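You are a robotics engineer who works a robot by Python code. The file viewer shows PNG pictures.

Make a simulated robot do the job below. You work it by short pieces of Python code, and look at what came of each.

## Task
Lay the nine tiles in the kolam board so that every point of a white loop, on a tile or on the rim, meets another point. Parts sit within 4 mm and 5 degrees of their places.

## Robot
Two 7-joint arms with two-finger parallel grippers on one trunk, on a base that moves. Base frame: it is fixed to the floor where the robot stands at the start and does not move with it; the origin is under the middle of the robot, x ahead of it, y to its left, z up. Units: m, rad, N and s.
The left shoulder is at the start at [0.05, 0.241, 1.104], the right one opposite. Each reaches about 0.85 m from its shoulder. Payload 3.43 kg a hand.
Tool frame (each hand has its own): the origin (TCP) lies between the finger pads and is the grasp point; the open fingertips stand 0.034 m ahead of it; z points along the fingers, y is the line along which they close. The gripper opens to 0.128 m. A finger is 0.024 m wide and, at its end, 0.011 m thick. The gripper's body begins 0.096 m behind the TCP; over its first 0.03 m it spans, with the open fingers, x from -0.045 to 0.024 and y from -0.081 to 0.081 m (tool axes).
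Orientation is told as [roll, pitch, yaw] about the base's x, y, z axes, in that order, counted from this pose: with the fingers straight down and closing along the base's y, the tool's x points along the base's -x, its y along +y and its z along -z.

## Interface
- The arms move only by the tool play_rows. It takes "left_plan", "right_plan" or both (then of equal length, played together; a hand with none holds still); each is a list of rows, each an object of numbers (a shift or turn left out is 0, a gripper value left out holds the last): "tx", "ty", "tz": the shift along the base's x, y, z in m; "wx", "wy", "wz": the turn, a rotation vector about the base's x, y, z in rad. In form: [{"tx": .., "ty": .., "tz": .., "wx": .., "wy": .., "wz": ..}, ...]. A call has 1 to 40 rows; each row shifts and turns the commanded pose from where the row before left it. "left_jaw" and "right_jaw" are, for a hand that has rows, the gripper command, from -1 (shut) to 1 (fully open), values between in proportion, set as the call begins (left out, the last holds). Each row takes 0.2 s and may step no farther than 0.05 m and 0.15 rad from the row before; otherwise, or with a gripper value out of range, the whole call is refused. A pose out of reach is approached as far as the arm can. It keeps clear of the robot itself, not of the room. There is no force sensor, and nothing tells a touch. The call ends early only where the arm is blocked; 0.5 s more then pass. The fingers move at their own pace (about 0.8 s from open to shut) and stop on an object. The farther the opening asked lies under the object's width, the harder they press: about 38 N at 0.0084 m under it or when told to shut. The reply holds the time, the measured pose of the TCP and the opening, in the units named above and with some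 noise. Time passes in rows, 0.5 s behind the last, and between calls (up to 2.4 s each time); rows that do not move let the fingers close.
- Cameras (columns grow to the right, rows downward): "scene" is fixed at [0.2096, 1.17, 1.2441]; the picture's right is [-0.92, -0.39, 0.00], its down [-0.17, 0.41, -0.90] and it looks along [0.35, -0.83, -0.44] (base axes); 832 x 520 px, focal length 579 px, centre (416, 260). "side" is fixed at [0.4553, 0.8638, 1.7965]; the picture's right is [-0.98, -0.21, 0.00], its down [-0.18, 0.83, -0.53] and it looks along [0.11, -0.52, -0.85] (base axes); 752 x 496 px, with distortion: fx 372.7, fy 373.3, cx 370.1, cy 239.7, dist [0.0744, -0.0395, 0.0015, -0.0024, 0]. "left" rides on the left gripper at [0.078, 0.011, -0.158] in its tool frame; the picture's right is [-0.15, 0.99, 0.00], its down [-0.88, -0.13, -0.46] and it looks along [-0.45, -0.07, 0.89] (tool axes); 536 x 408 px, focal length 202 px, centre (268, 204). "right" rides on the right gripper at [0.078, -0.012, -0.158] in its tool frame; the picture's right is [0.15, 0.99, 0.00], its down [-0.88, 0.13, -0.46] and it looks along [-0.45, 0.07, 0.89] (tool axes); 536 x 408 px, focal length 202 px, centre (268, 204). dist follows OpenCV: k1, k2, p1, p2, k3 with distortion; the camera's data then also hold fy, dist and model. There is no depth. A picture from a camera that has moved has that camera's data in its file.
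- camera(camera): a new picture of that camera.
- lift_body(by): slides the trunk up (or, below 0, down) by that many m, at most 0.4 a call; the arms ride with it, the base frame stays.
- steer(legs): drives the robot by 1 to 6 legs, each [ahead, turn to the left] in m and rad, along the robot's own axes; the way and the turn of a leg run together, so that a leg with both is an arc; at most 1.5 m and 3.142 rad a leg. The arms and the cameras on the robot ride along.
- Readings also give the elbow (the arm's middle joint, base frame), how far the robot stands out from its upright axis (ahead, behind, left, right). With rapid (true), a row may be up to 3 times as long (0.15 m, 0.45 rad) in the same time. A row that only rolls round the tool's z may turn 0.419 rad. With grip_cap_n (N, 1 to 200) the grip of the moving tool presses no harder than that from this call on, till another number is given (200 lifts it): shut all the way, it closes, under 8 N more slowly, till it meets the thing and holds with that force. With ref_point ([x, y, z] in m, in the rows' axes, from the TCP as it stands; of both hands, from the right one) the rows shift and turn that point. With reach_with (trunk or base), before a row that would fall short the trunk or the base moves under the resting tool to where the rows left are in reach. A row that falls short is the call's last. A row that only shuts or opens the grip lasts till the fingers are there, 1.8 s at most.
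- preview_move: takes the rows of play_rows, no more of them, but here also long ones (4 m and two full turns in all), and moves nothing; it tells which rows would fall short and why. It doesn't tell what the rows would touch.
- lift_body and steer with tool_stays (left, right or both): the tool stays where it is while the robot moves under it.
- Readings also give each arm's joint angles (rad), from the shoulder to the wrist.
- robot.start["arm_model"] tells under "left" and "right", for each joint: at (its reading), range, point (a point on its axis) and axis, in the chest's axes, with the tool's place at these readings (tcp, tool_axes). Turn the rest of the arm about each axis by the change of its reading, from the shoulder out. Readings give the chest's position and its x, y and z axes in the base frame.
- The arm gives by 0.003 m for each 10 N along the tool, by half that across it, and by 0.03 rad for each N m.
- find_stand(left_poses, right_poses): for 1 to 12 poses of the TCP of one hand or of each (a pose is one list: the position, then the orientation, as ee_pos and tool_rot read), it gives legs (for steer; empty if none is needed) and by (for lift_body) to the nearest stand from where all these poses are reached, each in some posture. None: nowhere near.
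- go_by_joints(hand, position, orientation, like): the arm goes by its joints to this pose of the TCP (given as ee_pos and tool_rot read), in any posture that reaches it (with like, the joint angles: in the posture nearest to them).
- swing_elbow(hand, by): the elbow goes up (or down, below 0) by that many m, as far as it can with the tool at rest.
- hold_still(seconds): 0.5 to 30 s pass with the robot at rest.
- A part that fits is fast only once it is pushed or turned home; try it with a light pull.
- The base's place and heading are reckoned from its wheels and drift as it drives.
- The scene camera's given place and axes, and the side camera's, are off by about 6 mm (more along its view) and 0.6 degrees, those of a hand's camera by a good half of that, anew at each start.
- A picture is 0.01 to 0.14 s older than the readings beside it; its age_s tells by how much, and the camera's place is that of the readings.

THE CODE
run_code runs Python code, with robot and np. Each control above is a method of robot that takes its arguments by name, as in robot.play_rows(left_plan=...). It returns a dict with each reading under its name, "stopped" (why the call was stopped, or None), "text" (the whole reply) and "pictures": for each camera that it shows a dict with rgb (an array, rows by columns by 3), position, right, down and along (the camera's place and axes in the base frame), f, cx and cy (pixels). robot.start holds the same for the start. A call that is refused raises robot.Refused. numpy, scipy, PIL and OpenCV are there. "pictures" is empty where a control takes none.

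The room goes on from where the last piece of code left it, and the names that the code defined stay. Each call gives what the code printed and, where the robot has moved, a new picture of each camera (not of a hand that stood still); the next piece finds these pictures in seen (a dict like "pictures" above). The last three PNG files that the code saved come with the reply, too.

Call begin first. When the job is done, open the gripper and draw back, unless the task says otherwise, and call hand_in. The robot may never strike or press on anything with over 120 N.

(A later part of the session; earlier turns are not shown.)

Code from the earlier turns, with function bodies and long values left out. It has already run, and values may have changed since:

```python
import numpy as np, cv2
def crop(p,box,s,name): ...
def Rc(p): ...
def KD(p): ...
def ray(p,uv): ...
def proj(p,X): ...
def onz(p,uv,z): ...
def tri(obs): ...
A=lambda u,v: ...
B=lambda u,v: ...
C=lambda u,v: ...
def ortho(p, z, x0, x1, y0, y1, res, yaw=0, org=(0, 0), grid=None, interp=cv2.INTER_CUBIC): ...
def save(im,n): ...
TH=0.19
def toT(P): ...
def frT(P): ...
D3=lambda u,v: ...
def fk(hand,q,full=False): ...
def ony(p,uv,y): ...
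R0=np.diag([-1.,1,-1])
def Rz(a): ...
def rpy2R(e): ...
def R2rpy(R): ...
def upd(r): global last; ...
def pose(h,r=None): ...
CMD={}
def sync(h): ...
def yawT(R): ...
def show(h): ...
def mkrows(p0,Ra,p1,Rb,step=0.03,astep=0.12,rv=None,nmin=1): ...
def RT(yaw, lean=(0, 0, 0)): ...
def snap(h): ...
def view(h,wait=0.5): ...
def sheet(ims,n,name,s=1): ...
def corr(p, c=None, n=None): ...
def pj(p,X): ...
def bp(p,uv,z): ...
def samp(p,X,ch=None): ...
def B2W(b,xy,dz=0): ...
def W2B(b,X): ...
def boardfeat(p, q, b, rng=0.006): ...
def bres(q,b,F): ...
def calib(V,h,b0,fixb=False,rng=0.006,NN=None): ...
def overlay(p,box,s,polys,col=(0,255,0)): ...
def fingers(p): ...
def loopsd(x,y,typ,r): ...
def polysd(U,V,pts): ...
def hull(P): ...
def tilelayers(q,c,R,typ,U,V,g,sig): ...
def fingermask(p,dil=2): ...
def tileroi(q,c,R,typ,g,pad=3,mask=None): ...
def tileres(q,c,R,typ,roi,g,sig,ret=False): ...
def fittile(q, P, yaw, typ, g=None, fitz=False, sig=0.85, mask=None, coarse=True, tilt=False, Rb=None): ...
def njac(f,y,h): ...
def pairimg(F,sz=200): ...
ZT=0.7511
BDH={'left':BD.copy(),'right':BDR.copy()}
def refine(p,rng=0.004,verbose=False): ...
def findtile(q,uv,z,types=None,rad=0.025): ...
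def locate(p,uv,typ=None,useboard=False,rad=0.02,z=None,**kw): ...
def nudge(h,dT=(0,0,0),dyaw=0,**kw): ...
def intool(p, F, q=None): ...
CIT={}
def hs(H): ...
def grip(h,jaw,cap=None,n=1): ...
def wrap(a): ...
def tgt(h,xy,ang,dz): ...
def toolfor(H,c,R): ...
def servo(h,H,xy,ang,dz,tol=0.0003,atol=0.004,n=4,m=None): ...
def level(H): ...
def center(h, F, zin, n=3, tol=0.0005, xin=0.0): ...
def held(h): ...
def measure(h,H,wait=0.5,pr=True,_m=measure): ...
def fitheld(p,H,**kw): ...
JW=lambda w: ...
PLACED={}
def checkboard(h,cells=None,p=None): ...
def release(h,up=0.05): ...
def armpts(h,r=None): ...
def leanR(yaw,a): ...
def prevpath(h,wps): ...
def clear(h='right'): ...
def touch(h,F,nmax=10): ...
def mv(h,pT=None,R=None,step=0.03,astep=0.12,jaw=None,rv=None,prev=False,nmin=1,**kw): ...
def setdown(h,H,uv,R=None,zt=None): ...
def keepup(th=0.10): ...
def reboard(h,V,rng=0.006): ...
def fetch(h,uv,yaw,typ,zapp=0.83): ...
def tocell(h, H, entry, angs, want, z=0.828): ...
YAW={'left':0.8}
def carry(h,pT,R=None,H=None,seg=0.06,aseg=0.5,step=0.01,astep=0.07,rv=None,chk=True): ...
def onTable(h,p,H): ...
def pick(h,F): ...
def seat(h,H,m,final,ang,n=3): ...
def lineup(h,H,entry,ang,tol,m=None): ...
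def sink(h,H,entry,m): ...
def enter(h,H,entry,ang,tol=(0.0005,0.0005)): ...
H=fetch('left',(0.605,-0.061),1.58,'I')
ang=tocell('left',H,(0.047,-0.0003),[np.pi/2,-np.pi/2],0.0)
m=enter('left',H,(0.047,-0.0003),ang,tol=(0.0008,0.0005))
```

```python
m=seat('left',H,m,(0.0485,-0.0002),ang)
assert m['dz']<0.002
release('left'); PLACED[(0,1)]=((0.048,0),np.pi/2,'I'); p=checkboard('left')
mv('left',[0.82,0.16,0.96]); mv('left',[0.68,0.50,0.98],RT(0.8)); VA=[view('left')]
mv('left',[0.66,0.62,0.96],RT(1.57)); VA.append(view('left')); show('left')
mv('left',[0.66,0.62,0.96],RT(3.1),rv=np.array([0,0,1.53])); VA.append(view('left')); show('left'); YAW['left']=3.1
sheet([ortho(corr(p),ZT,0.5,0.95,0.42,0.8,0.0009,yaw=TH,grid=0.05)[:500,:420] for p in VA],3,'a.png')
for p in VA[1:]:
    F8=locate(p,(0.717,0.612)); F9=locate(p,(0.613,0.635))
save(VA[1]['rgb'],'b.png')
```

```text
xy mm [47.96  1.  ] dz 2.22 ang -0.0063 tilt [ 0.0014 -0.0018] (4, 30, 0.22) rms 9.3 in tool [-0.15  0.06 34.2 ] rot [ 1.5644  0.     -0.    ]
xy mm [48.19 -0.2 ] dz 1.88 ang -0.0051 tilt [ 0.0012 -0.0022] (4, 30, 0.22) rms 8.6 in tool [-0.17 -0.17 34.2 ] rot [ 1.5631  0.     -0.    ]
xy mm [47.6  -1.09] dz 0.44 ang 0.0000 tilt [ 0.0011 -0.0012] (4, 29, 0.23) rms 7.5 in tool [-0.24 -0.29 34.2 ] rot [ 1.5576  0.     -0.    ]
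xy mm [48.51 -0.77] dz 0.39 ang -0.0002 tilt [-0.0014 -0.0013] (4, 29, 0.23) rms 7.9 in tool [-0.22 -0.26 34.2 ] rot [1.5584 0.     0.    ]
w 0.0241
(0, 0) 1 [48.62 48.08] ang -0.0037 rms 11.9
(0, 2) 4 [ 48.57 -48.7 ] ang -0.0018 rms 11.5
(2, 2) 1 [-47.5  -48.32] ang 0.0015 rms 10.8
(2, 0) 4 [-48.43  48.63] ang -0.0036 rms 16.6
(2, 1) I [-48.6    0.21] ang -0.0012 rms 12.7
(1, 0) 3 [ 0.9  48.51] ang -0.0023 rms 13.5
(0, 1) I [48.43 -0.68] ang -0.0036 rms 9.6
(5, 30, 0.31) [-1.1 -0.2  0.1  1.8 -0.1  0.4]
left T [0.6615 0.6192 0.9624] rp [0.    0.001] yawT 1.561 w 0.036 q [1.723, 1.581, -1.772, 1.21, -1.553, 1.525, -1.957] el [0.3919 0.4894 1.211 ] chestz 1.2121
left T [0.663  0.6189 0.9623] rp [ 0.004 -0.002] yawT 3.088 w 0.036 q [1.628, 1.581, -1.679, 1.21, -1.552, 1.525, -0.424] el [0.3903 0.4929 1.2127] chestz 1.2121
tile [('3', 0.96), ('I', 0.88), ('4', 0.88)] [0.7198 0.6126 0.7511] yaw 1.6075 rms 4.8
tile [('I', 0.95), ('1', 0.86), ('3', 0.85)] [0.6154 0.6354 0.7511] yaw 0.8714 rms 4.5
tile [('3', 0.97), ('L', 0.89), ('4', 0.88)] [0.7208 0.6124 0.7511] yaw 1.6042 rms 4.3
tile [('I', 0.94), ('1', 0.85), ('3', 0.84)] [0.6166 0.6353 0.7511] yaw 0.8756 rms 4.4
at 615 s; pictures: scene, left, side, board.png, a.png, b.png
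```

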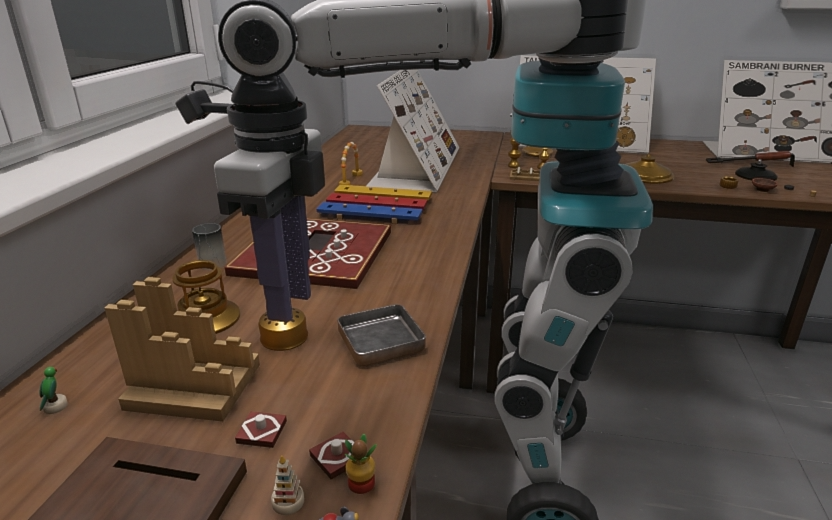

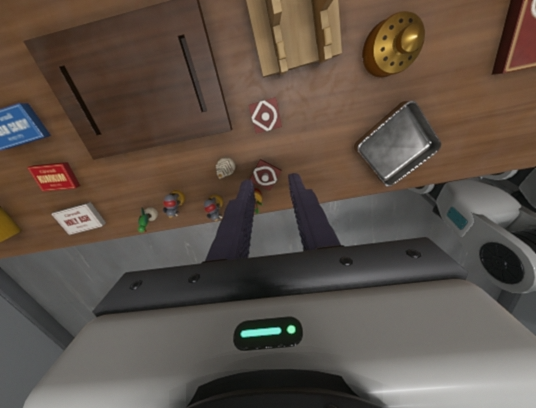

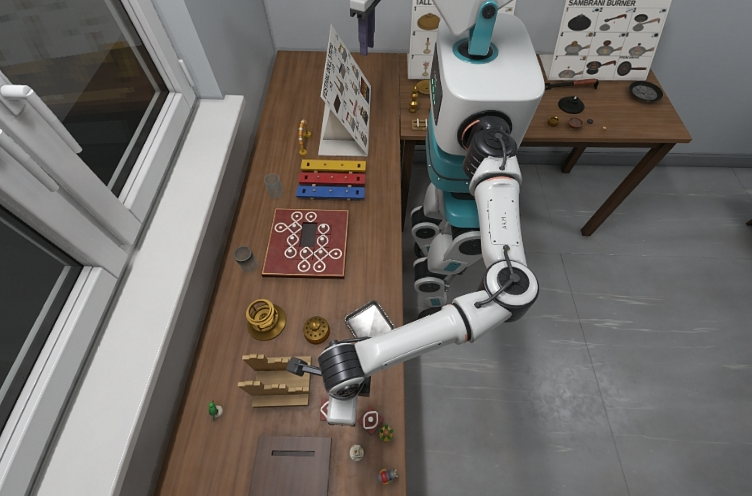

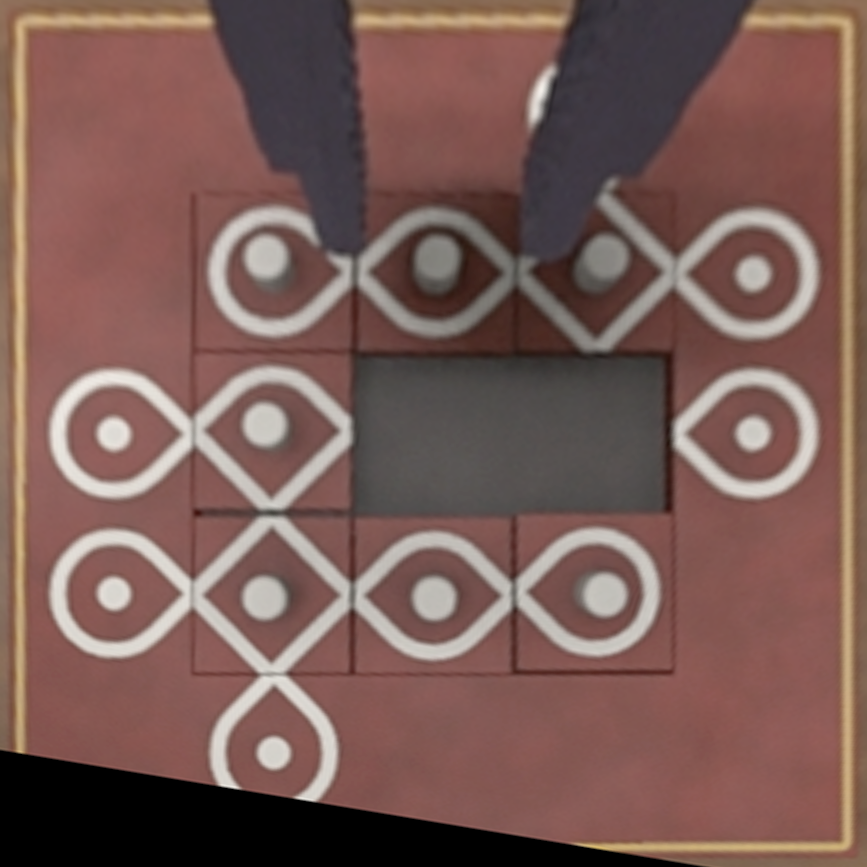

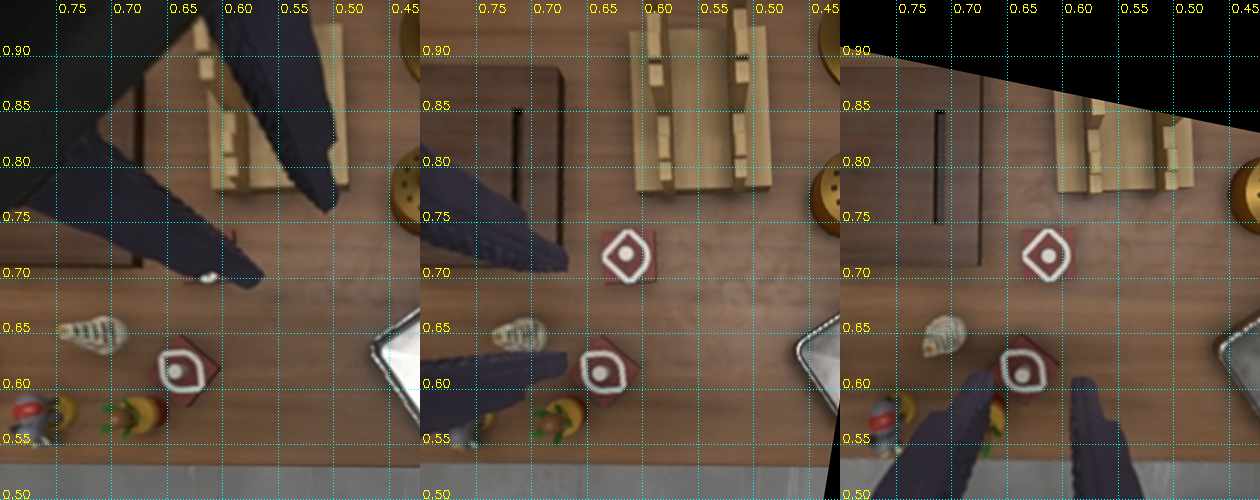

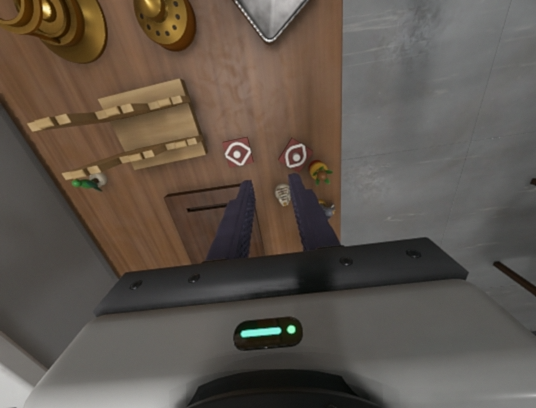

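```python
prevpath('left',[([0.7205,0.6125,0.86],RT(3.175)),([0.7205,0.6125,0.784],RT(3.175))])
H=fetch('left',(0.7205,0.6125),3.175,'3',zapp=0.90)
carry('left',[0.715,0.61,0.81],H=H); carry('left',[0.68,0.56,0.828],H=H)
carry('left',[0.67,0.27,0.83],RT(2.4),H=H); YAW['left']=2.4
ang=tocell('left',H,(0.0005,-0.047),[0.0],np.pi/2)
m=measure('left',H); save(pairimg(m['F'],300),'a.png')
```

```text
5 every row is in reach
tile [('3', 0.82), ('I', 0.77), ('4', 0.76)] [0.7196 0.612  0.7511] yaw 1.6072 rms 6.8
in tool [-0.43 -3.04 48.16] rot [ 1.554   0.0008 -0.0016] rms 7.0
in tool [-0.39  0.23 36.91] rot [ 1.5544 -0.0013  0.0001] rms 7.2
in tool [-0.28  0.19 36.86] rot [ 1.5541 -0.0009  0.0001] rms 7.2
in tool [-0.34  0.13 33.95] rot [1.5533 0.0014 0.0002] rms 7.2
gripped 0.0112 in tool [-0.68 -0.18 34.91] rot [1.5513 0.0014 0.0002]
on table (0, 0, 0) [0. 0. 0. 0. 0. 0.] in tool [-0.21 -0.08 33.45] rot [1.5495 0.0014 0.0002]
lifted 0.0112 in tool [-0.62 -0.15 34.75] rot [1.5512 0.0014 0.0002]
  carried to [0.7163 0.6087 0.8132] w 0.0112 z in tool [34.9]
  carried to [0.6832 0.5586 0.8304] w 0.0112 z in tool [34.9 34.9]
  carried to [0.6734 0.2669 0.8342] w 0.0112 z in tool [34.5 34.8 34.9 35.4 34.7]
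tile angle 0.0 tool yaw 1.5396730254041673
  carried to [0.6724 0.2672 0.8309] w 0.0112 z in tool [34.7]
  carried to [0.8348 0.0631 0.8312] w 0.0112 z in tool [34.6 34.9 35.5 35.2 35.8]
xy mm [  2.04 -49.79] dz 38.75 ang -0.0133 tilt [-0.004  -0.0046] (4, 32, 0.25) rms 13.4 in tool [-0.3   0.05 33.7 ] rot [ 1.5535  0.     -0.    ]
at 648 s; pictures: scene, left, side, a.png
```

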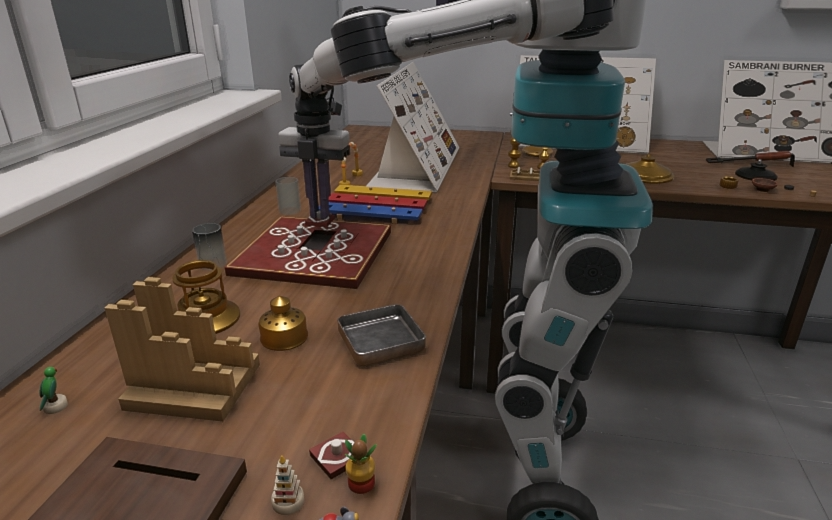

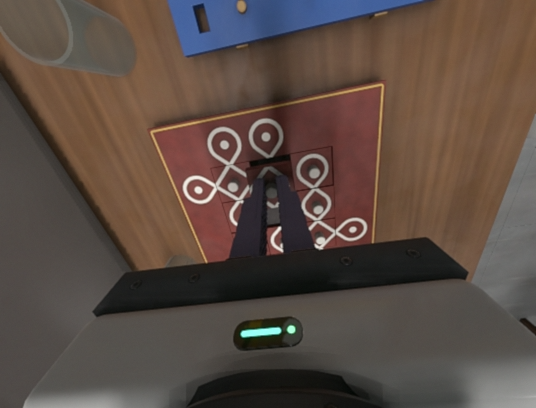

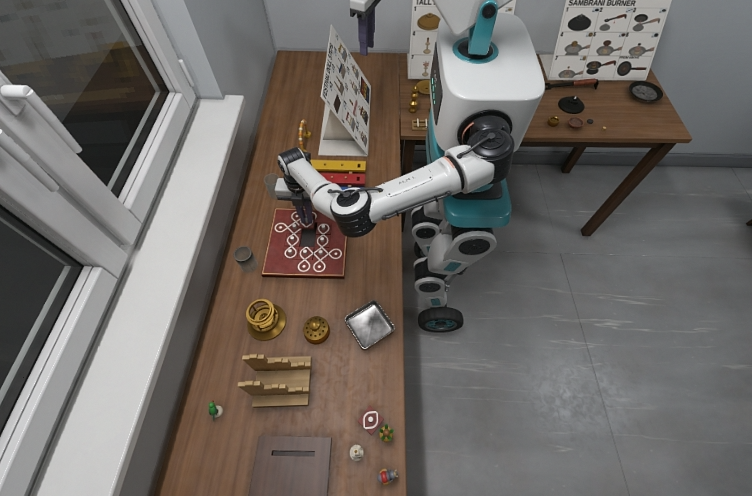

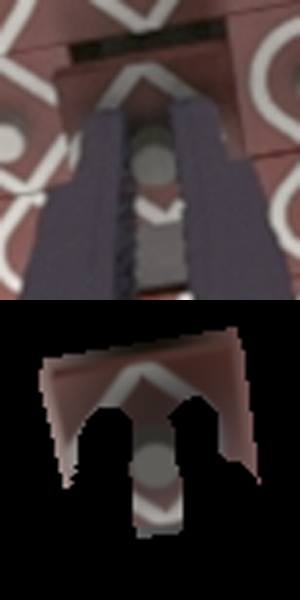

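```python
m=enter('left',H,(0.0005,-0.0465),ang,tol=(0.00045,0.001))
crop(m['p'],(200,120,340,260),7,'b.png')
m=seat('left',H,m,(0.0003,-0.0486),ang)
assert m['dz']<0.002
release('left'); PLACED[(1,2)]=((0,-0.048),0,'3'); p=checkboard('left')
```

```text
xy mm [  2.91 -47.75] dz 17.63 ang -0.0112 tilt [ 0.0036 -0.0033] (4, 30, 0.22) rms 10.7 in tool [-0.28 -0.05 33.7 ] rot [1.5511 0.     0.    ]
xy mm [  0.35 -46.75] dz 12.45 ang -0.0035 tilt [ 0.0046 -0.0021] (4, 30, 0.19) rms 10.7 in tool [-0.26  0.02 33.7 ] rot [1.5527 0.     0.    ]
xy mm [  0.36 -46.82] dz 11.16 ang -0.0040 tilt [ 0.0042 -0.0017] (3, 30, 0.15) rms 10.7 in tool [-0.26  0.02 33.7 ] rot [ 1.553  0.    -0.   ]
xy mm [  0.11 -47.  ] dz 9.31 ang 0.0009 tilt [ 0.0038 -0.0015] (3, 30, 0.15) rms 11.7 in tool [-0.22 -0.04 33.7 ] rot [ 1.5485  0.     -0.    ]
xy mm [  0.12 -47.12] dz 8.06 ang 0.0008 tilt [ 0.0037 -0.0025] (3, 29, 0.13) rms 11.8 in tool [-0.18 -0.06 33.7 ] rot [ 1.5482  0.     -0.    ]
xy mm [  0.1  -46.76] dz 6.39 ang -0.0007 tilt [ 0.0031 -0.0013] (3, 28, 0.12) rms 12.2 in tool [-0.16 -0.07 33.7 ] rot [ 1.5499  0.     -0.    ]
xy mm [  0.19 -46.84] dz 4.74 ang -0.0001 tilt [ 0.0031 -0.0017] (3, 28, 0.13) rms 12.2 in tool [-0.16 -0.04 33.7 ] rot [ 1.5491  0.     -0.    ]
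xy mm [  1.26 -46.68] dz 2.29 ang -0.0021 tilt [ 0.0046 -0.002 ] (3, 28, 0.19) rms 13.6 in tool [-0.19 -0.11 33.7 ] rot [ 1.5511  0.     -0.    ]
xy mm [ -0.27 -48.79] dz 1.89 ang -0.0013 tilt [ 0.0034 -0.0018] (3, 28, 0.1) rms 13.8 in tool [-0.3   0.02 33.7 ] rot [ 1.5497  0.     -0.    ]
xy mm [  0.05 -48.21] dz 1.82 ang 0.0007 tilt [ 0.0034 -0.0015] (3, 28, 0.12) rms 14.7 in tool [-0.31  0.02 33.7 ] rot [ 1.5485  0.     -0.    ]
xy mm [  0.11 -48.11] dz 1.62 ang 0.0016 tilt [ 0.0042 -0.0023] (3, 28, 0.15) rms 14.1 in tool [-0.31  0.03 33.7 ] rot [ 1.5478  0.     -0.    ]
xy mm [  0.17 -48.19] dz 0.96 ang 0.0006 tilt [ 0.0017 -0.0028] (3, 28, 0.14) rms 15.5 in tool [-0.31  0.02 33.7 ] rot [ 1.5486  0.     -0.    ]
xy mm [  0.2  -48.22] dz 0.94 ang -0.0000 tilt [ 0.0018 -0.0026] (3, 28, 0.15) rms 14.8 in tool [-0.31  0.03 33.7 ] rot [ 1.5494  0.     -0.    ]
xy mm [  0.24 -48.24] dz 1.00 ang 0.0022 tilt [ 0.003  -0.0026] (3, 28, 0.15) rms 14.2 in tool [-0.31  0.01 33.7 ] rot [ 1.547  0.    -0.   ]
w 0.024
(0, 0) 1 [48.71 48.01] ang -0.0252 rms 11.9
(0, 2) 4 [ 48.73 -48.69] ang -0.0038 rms 22.7
(2, 2) 1 [-47.65 -48.34] ang -0.0064 rms 11.9
(2, 0) 4 [-47.3   51.57] ang -0.0917 rms 24.6
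(2, 1) I [-48.57   0.02] ang 0.0007 rms 16.7
(1, 0) 3 [ 1.05 48.39] ang -0.0069 rms 16.4
(0, 1) I [48.97  0.06] ang -0.0307 rms 24.0
(1, 2) 3 [  0.37 -47.96] ang -0.0055 rms 14.2
(4, 31, 0.24) [ 0.5  0.4 -0.1  1.4 -0.4  0.2]
at 669 s; pictures: scene, left, side, b.png, board.png
```

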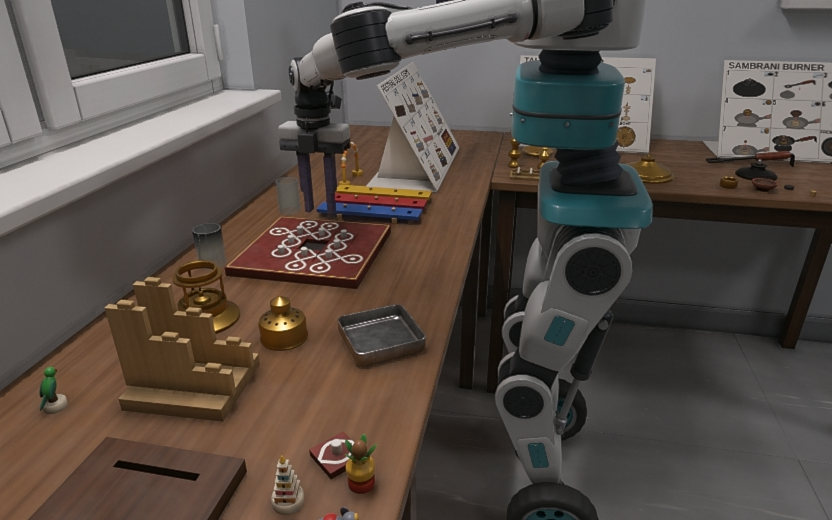

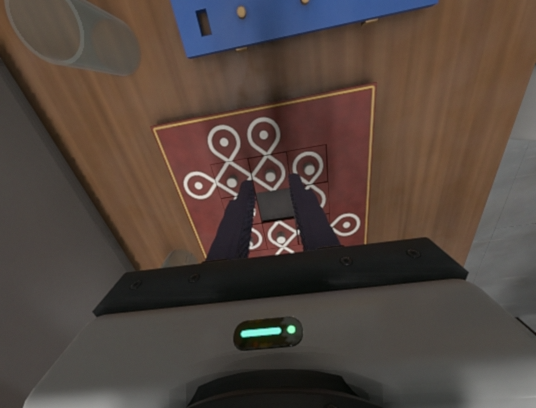

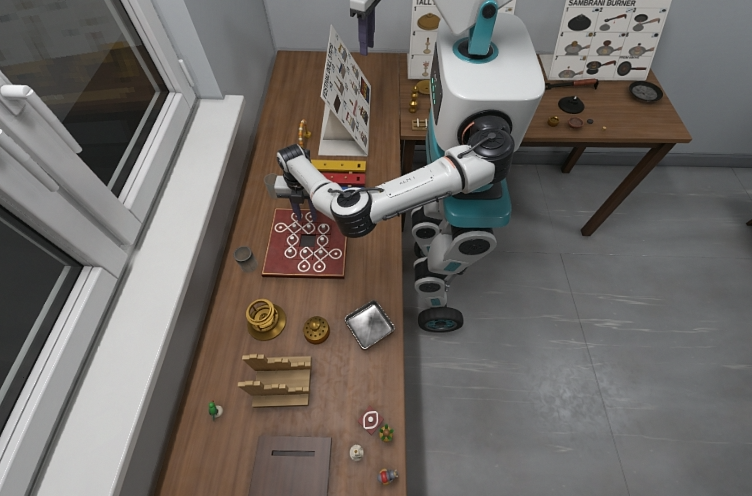

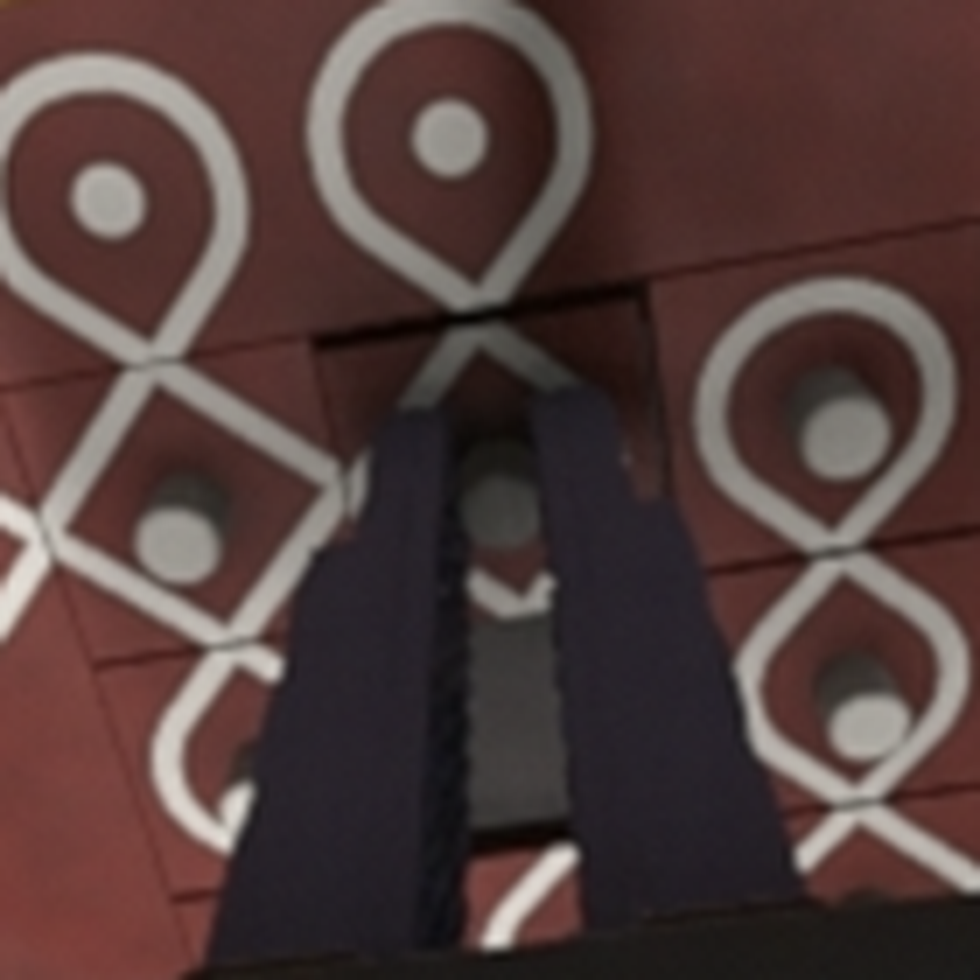

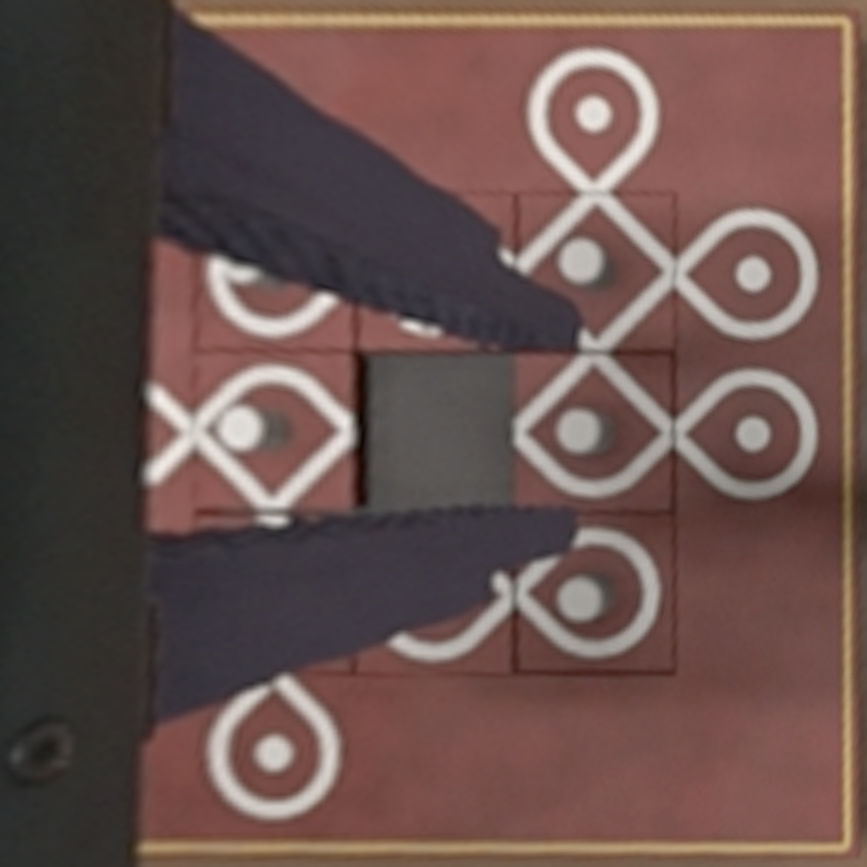

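```python
mv('left',[0.80,0.10,0.94]); mv('left',[0.66,0.55,0.94],RT(2.444)); YAW['left']=2.444
mv('left',[0.616,0.635,0.88],step=0.02); p=view('left'); F=locate(p,(0.616,0.635)); assert F['typ']=='I'
mv('left',[F['T'][0]+0.002,F['T'][1]-0.002,0.845],step=0.01); p=view('left'); show('left')
crop(p,(190,100,350,260),6,'a.png')
crop(robot.camera(camera='scene')['pictures']['scene'],(250,370,410,520),7,'b.png')
```

```text
tile [('I', 0.96), ('1', 0.85), ('3', 0.84)] [0.6156 0.6339 0.7511] yaw 0.8742 rms 4.4
left T [0.6218 0.6287 0.8483] rp [0.002 0.001] yawT 2.434 w 0.0362 q [1.312, 1.602, -1.77, 1.189, -1.379, 1.154, -1.168] el [0.38   0.4901 1.1997] chestz 1.2096
at 678 s; pictures: scene, left, side, a.png, b.png
```

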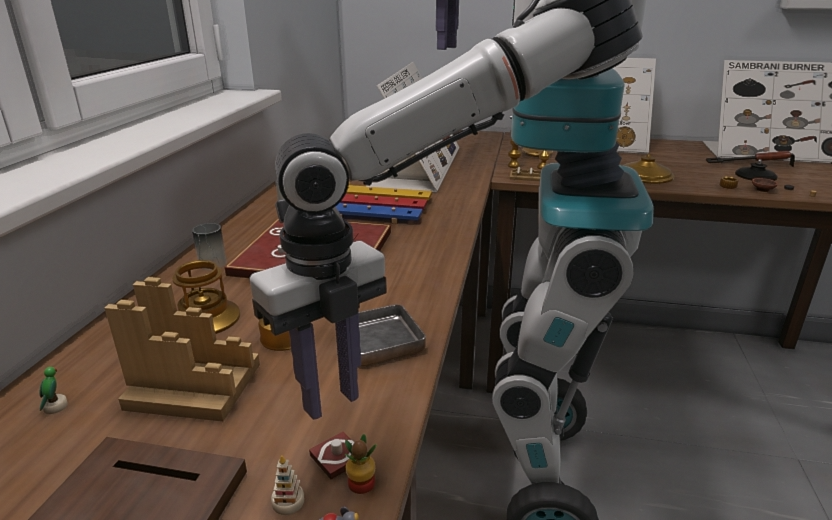

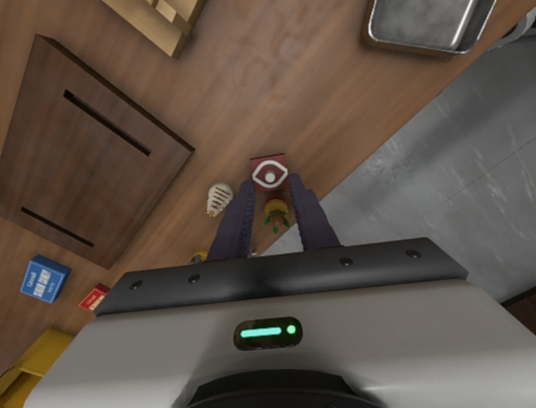

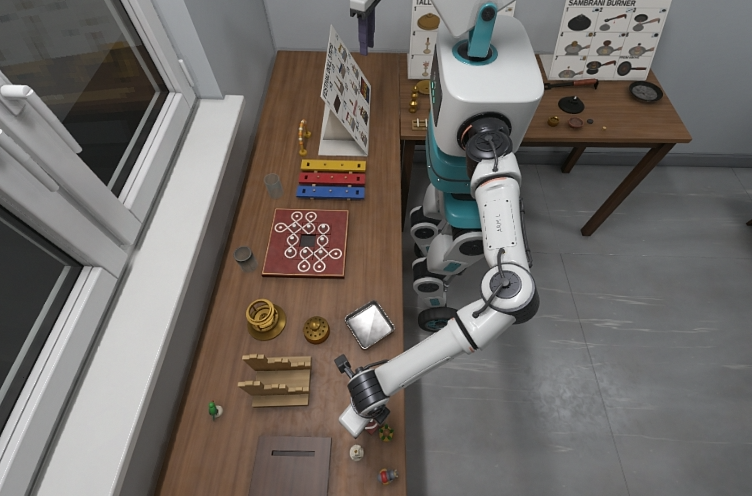

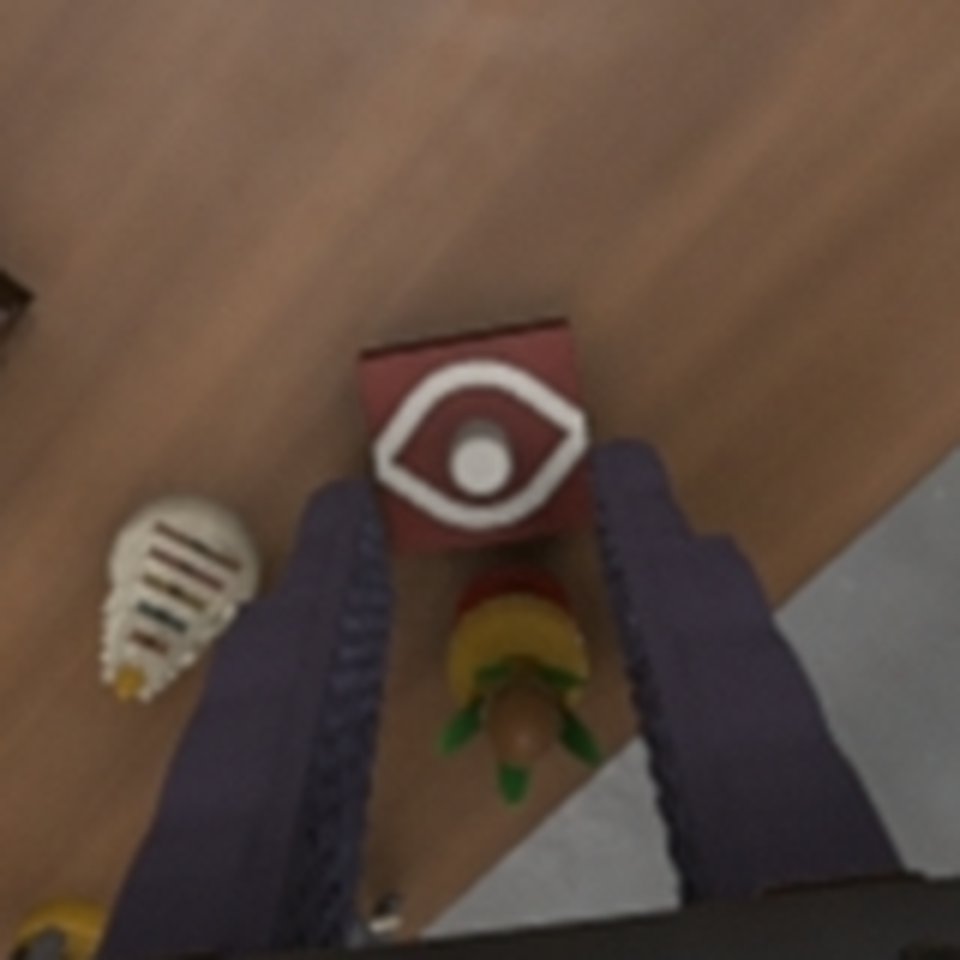

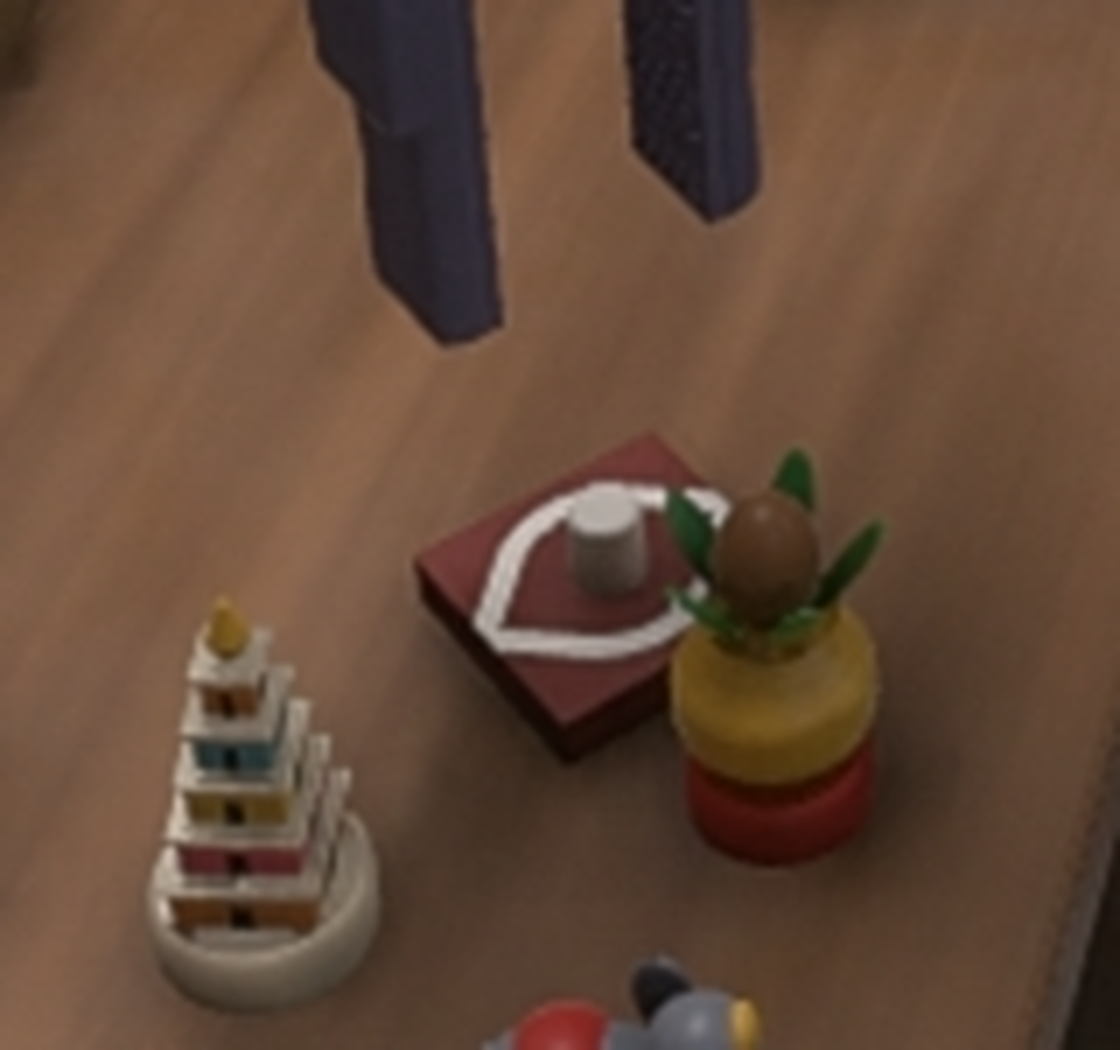

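```python
F=locate(p,(0.616,0.635),'I')
off=toT(p['tcp'])-toT(CMD['left'][0]); print(off); CMD['left']=(CMD['left'][0]+frT(off*0.8),CMD['left'][1])
mv('left',[F['T'][0]+0.001,F['T'][1]-0.001,0.815],step=0.008)
mv('left',[F['T'][0],F['T'][1],0.797],step=0.006)
H=level(pick('left',F)); H=(np.array([H[0][0]-0.41*(0.0342-H[0][2]),H[0][1],0.0342]),H[1],H[2])
carry('left',[0.64,0.61,0.795],H=H); carry('left',[0.665,0.56,0.828],H=H)
carry('left',[0.67,0.27,0.83],RT(2.8),H=H); YAW['left']=2.8
m=measure('left',H); H=level(m['F']['H']); print(hs(H))
ang=tocell('left',H,(-0.0001,0.00025),[np.pi/2,-np.pi/2],np.pi)
p=view('left'); m=measure('left',H); save(pairimg(m['F'],300),'a.png')
```

```text
tile [('I', 0.92)] [0.6155 0.6348 0.7511] yaw 0.8732 rms 5.0
[ 0.0042 -0.0032  0.0033]
in tool [ 1.89 -1.11 45.85] rot [ 1.5626 -0.0018  0.0039] rms 7.2
in tool [-0.62 -0.26 36.74] rot [ 1.5621 -0.0017  0.0014] rms 6.9
in tool [-0.55 -0.26 36.81] rot [ 1.5625 -0.0017  0.0014] rms 6.3
in tool [ 0.18  0.33 33.98] rot [ 1.5629 -0.0018  0.0039] rms 6.9
gripped 0.011 in tool [-0.74 -0.19 35.92] rot [ 1.5586 -0.0018  0.0039]
on table (0, 0, 0) [0. 0. 0. 0. 0. 0.] in tool [ 0.02 -0.13 33.65] rot [ 1.5574 -0.0018  0.0039]
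lifted 0.011 in tool [-0.8  -0.18 36.09] rot [ 1.56   -0.0018  0.0039]
  carried to [0.6396 0.6116 0.7976] w 0.011 z in tool [36.5]
  carried to [0.6636 0.5606 0.8294] w 0.011 z in tool [36.7 36.8]
  carried to [0.6709 0.2703 0.8331] w 0.011 z in tool [36.7 37.1 37.3 37.2 37. ]
xy mm [-164.89  153.65] dz 39.29 ang -0.3245 tilt [-0.     0.001] (2, 17, 0.16) rms 7.0 in tool [-0.13 -0.09 34.2 ] rot [ 1.5508  0.     -0.    ]
in tool [-0.13 -0.09 34.2 ] rot [ 1.5508  0.     -0.    ]
tile angle 1.5707963267948966 tool yaw 3.111496419389754
  carried to [0.67   0.2692 0.8301] w 0.011 z in tool [37.]
  carried to [0.8314 0.1117 0.8304] w 0.011 z in tool [37.1 36.1 36.7 37.7]
xy mm [-2.3  -1.11] dz 36.19 ang -0.0322 tilt [-0.0012  0.0013] (5, 40, 0.38) rms 13.4 in tool [ 0.02 -0.06 34.2 ] rot [ 1.5682  0.     -0.    ]
at 707 s; pictures: scene, left, side, a.png
```

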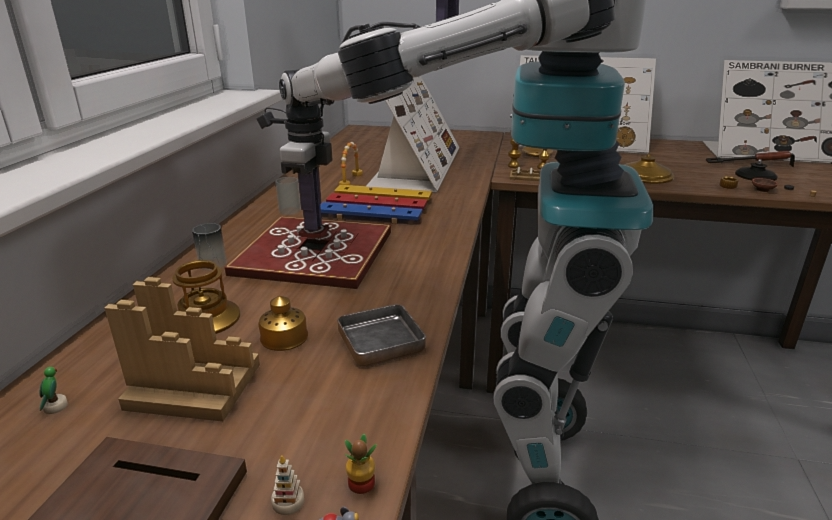

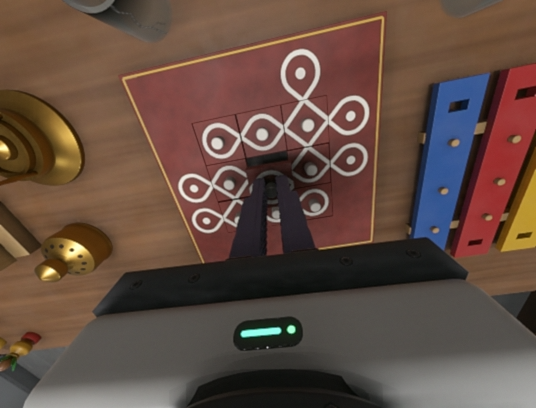

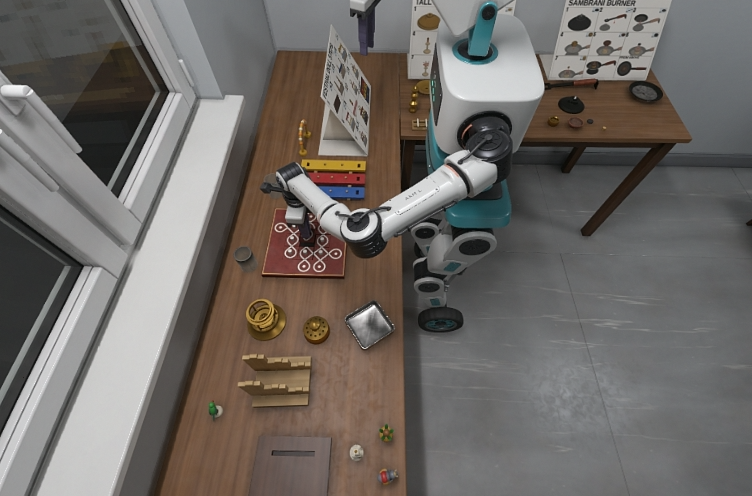

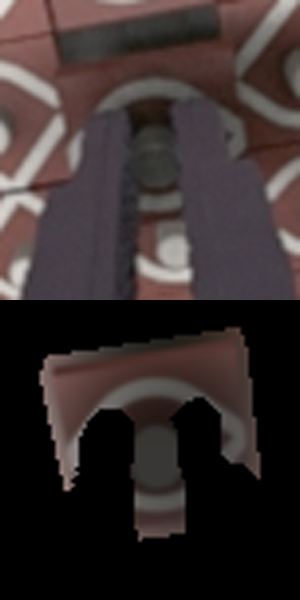

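```python
H=(np.array([-0.00005,-0.00015,0.0342]),Rz(1.560)@R0,'I')
_meas=measure
def measure(h,H,wait=0.5,pr=True):
    m=_meas(h,H,wait,False); q=m['q']; pc,Rcam=CIT[h]; Rq=Rc(q); b=BDH[h]
    c=q['position']+Rq@(Rcam.T@(H[0]-pc)); R=Rq@Rcam.T@H[1]
    m['xy']=W2B(b,c); m['ang']=np.arctan2(R[1,0],R[0,0])-TH-b[3]; m['dz']=c[2]-b[2]
    print('xy',np.round(m['xy']*1e3,2),'dz %.2f ang %.4f'%(m['dz']*1e3,wrap(m['ang']*4)/4),'tilt',np.round(m['tilt'][:2],4),'| fit',hs(m['F']['H']),'rms %.1f'%m['F']['rms']); return m
entry=(-0.0001,0.00025)
c,R=tgt('left',entry,ang,0.016); tp,Rt=toolfor(H,c,R); mv('left',toT(tp),Rt,step=0.005)
m=lineup('left',H,entry,ang,(0.0006,0.00045))
crop(m['p'],(200,120,340,260),7,'b.png')
crop(robot.camera(camera='scene')['pictures']['scene'],(260,210,380,285),10,'a.png')
```

```text
xy [-1.33 -0.93] dz 17.60 ang -0.0151 tilt [-0.0014  0.0001] | fit in tool [ 0.02 -0.18 34.2 ] rot [ 1.5678  0.     -0.    ] rms 11.9
xy [-0.88 -0.38] dz 11.52 ang 0.0028 tilt [-0.0007 -0.0002] | fit in tool [ 0.1  -0.31 34.2 ] rot [ 1.564  0.    -0.   ] rms 12.5
xy [-0.79 -0.26] dz 11.61 ang 0.0031 tilt [-0.0009 -0.0004] | fit in tool [ 0.1  -0.29 34.2 ] rot [ 1.5658  0.     -0.    ] rms 12.4
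xy [0.23 0.16] dz 11.22 ang 0.0029 tilt [-0.0001  0.0007] | fit in tool [ 0.07 -0.35 34.2 ] rot [1.5676 0.     0.    ] rms 12.4
at 713 s; pictures: scene, left, side, b.png, a.png
```

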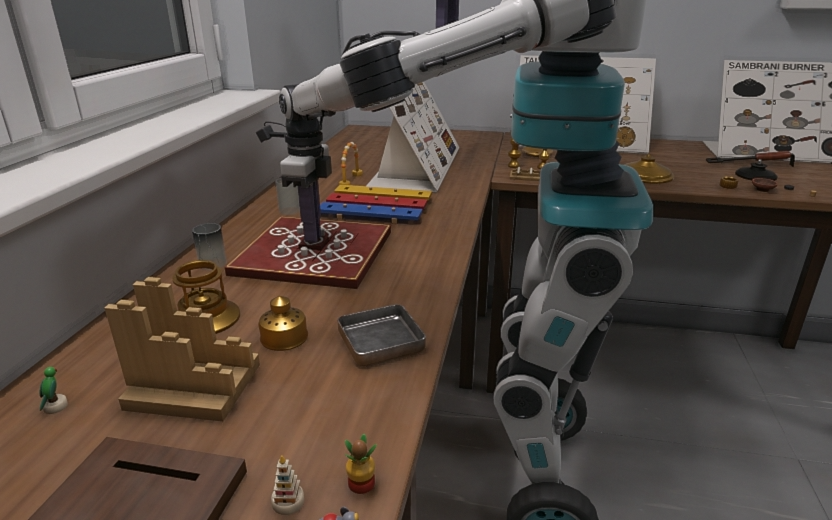

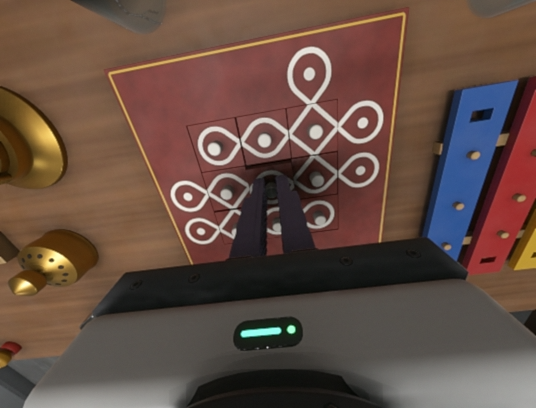

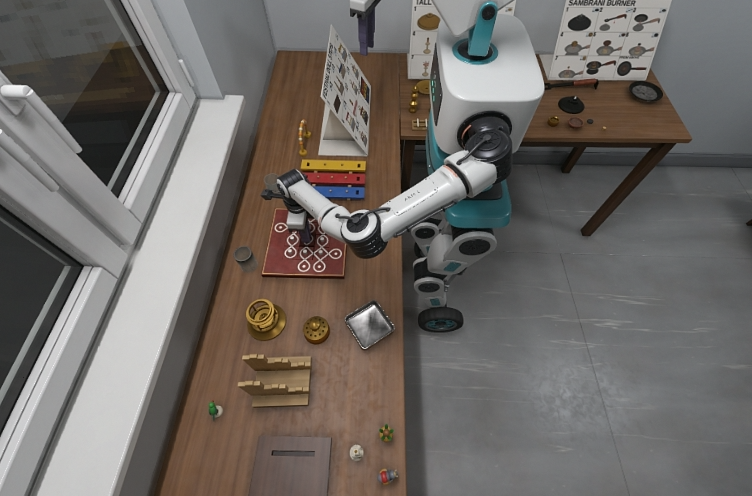

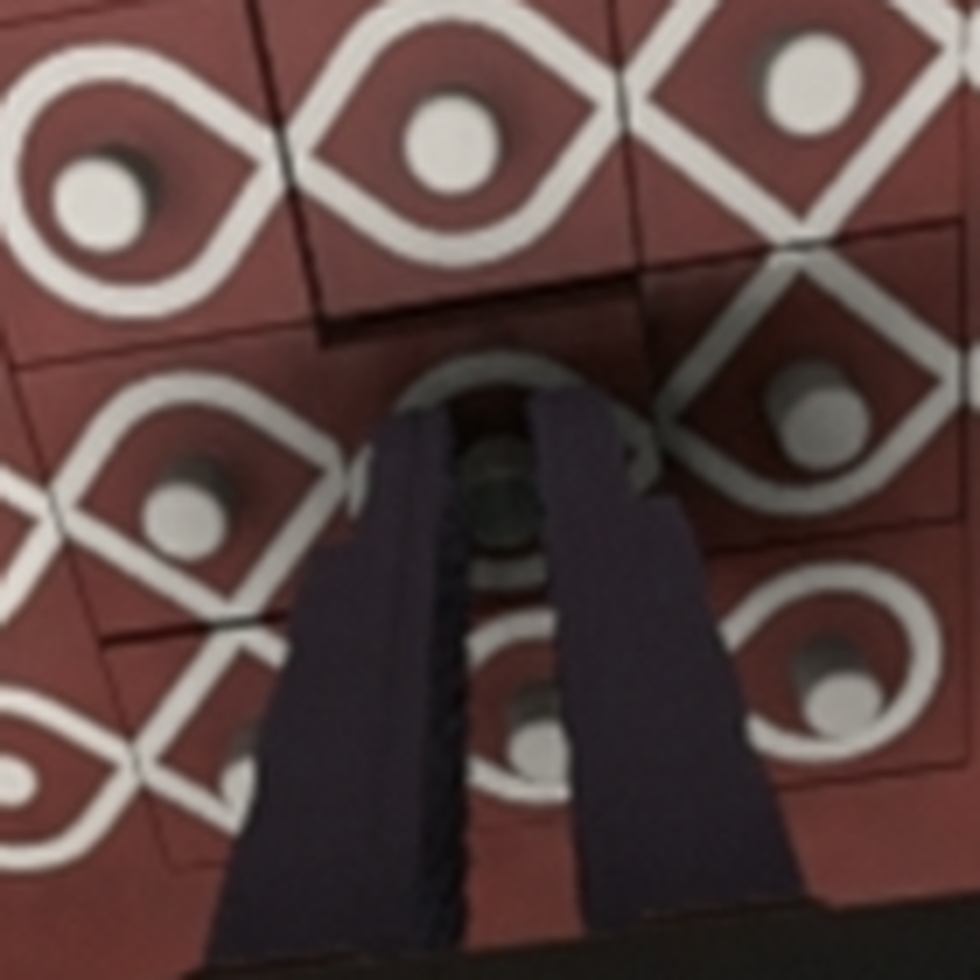

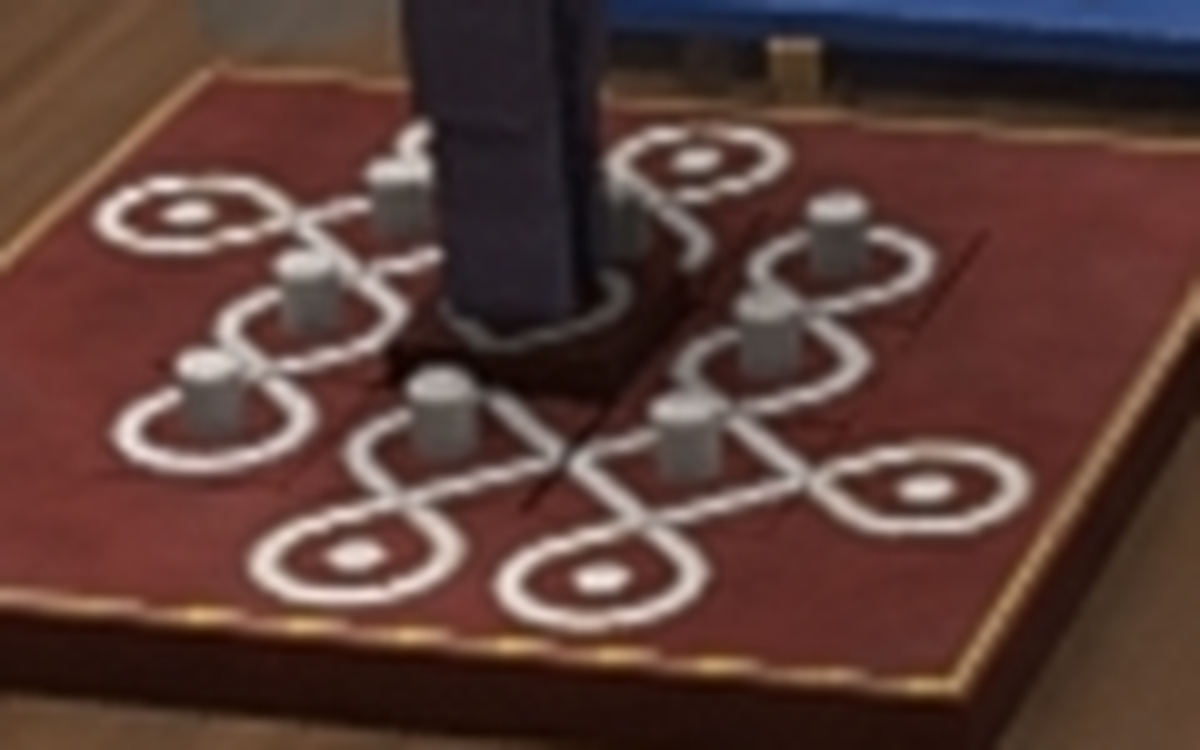

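```python
m=measure('left',H); m=lineup('left',H,entry,ang,(0.0007,0.0005),m)
m=sink('left',H,entry,m)
m=seat('left',H,m,m['xy'] if np.abs(m['xy']).max()<0.0008 else entry,m['ang'])
assert m['dz']<0.0022
release('left'); PLACED[(1,1)]=((0,0),np.pi/2,'I')
mv('left',[0.80,0.115,0.90],jaw=1); p=checkboard('left')
crop(robot.camera(camera='scene')['pictures']['scene'],(260,210,380,285),10,'a.png')
```

```text
xy [0.21 0.2 ] dz 11.22 ang 0.0030 tilt [-0.0001  0.0006] | fit in tool [ 0.08 -0.33 34.2 ] rot [ 1.5705  0.     -0.    ] rms 11.6
xy [0.38 0.33] dz 9.24 ang 0.0030 tilt [-0.0012  0.0004] | fit in tool [ 0.11 -0.38 34.2 ] rot [1.5733 0.     0.    ] rms 11.5
xy [-0.91  0.94] dz 7.64 ang 0.0028 tilt [-0.0012  0.0009] | fit in tool [ 0.02 -0.31 34.2 ] rot [ 1.5706  0.     -0.    ] rms 12.1
xy [-0.18  0.28] dz 6.26 ang 0.0029 tilt [-0.0013  0.0005] | fit in tool [ 0.21 -0.35 34.2 ] rot [ 1.5635  0.     -0.    ] rms 11.0
xy [-0.03  0.38] dz 4.60 ang 0.0029 tilt [-0.0005  0.001 ] | fit in tool [ 0.04 -0.34 34.2 ] rot [ 1.5633  0.     -0.    ] rms 11.1
xy [-0.13  1.38] dz 2.15 ang 0.0028 tilt [-0.0008  0.0006] | fit in tool [-0.14 -0.49 34.2 ] rot [1.5631 0.     0.    ] rms 12.2
xy [0.07 0.16] dz 2.15 ang 0.0030 tilt [-0.0009  0.0005] | fit in tool [-0.2  -0.26 34.2 ] rot [ 1.5604  0.     -0.    ] rms 9.7
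xy [0.13 0.12] dz 1.24 ang 0.0030 tilt [-0.0016 -0.0006] | fit in tool [-0.25 -0.2  34.2 ] rot [ 1.5592  0.     -0.    ] rms 10.4
xy [ 0.47 -0.55] dz 1.22 ang 0.0033 tilt [-0.0015 -0.0009] | fit in tool [-0.22  0.   34.2 ] rot [ 1.5673  0.     -0.    ] rms 10.1
xy [ 0.38 -0.71] dz 1.24 ang 0.0028 tilt [-0.001  -0.0002] | fit in tool [-0.24  0.05 34.2 ] rot [ 1.5672  0.     -0.    ] rms 10.3
w 0.0243
(0, 0) 1 [48.64 48.  ] ang 0.0011 rms 12.7
(0, 2) 4 [ 48.73 -48.68] ang -0.0021 rms 20.2
(2, 2) 1 [-47.51 -48.43] ang -0.0072 rms 9.7
(2, 0) 4 [-48.35  48.62] ang -0.0022 rms 19.8
(2, 1) I [-48.54   0.2 ] ang -0.0033 rms 11.5
(1, 0) 3 [ 1.04 48.68] ang 0.0003 rms 18.4
(0, 1) I [48.73 -0.7 ] ang 0.0000 rms 16.0
(1, 2) 3 [  0.5  -47.92] ang -0.0040 rms 19.3
(1, 1) I [-0.01 -0.63] ang 0.0064 rms 16.2
(6, 41, 0.36) [ 0.  -0.5  0.1 -0.5 -0.7  1.4]
at 729 s; pictures: scene, left, side, board.png, a.png
```

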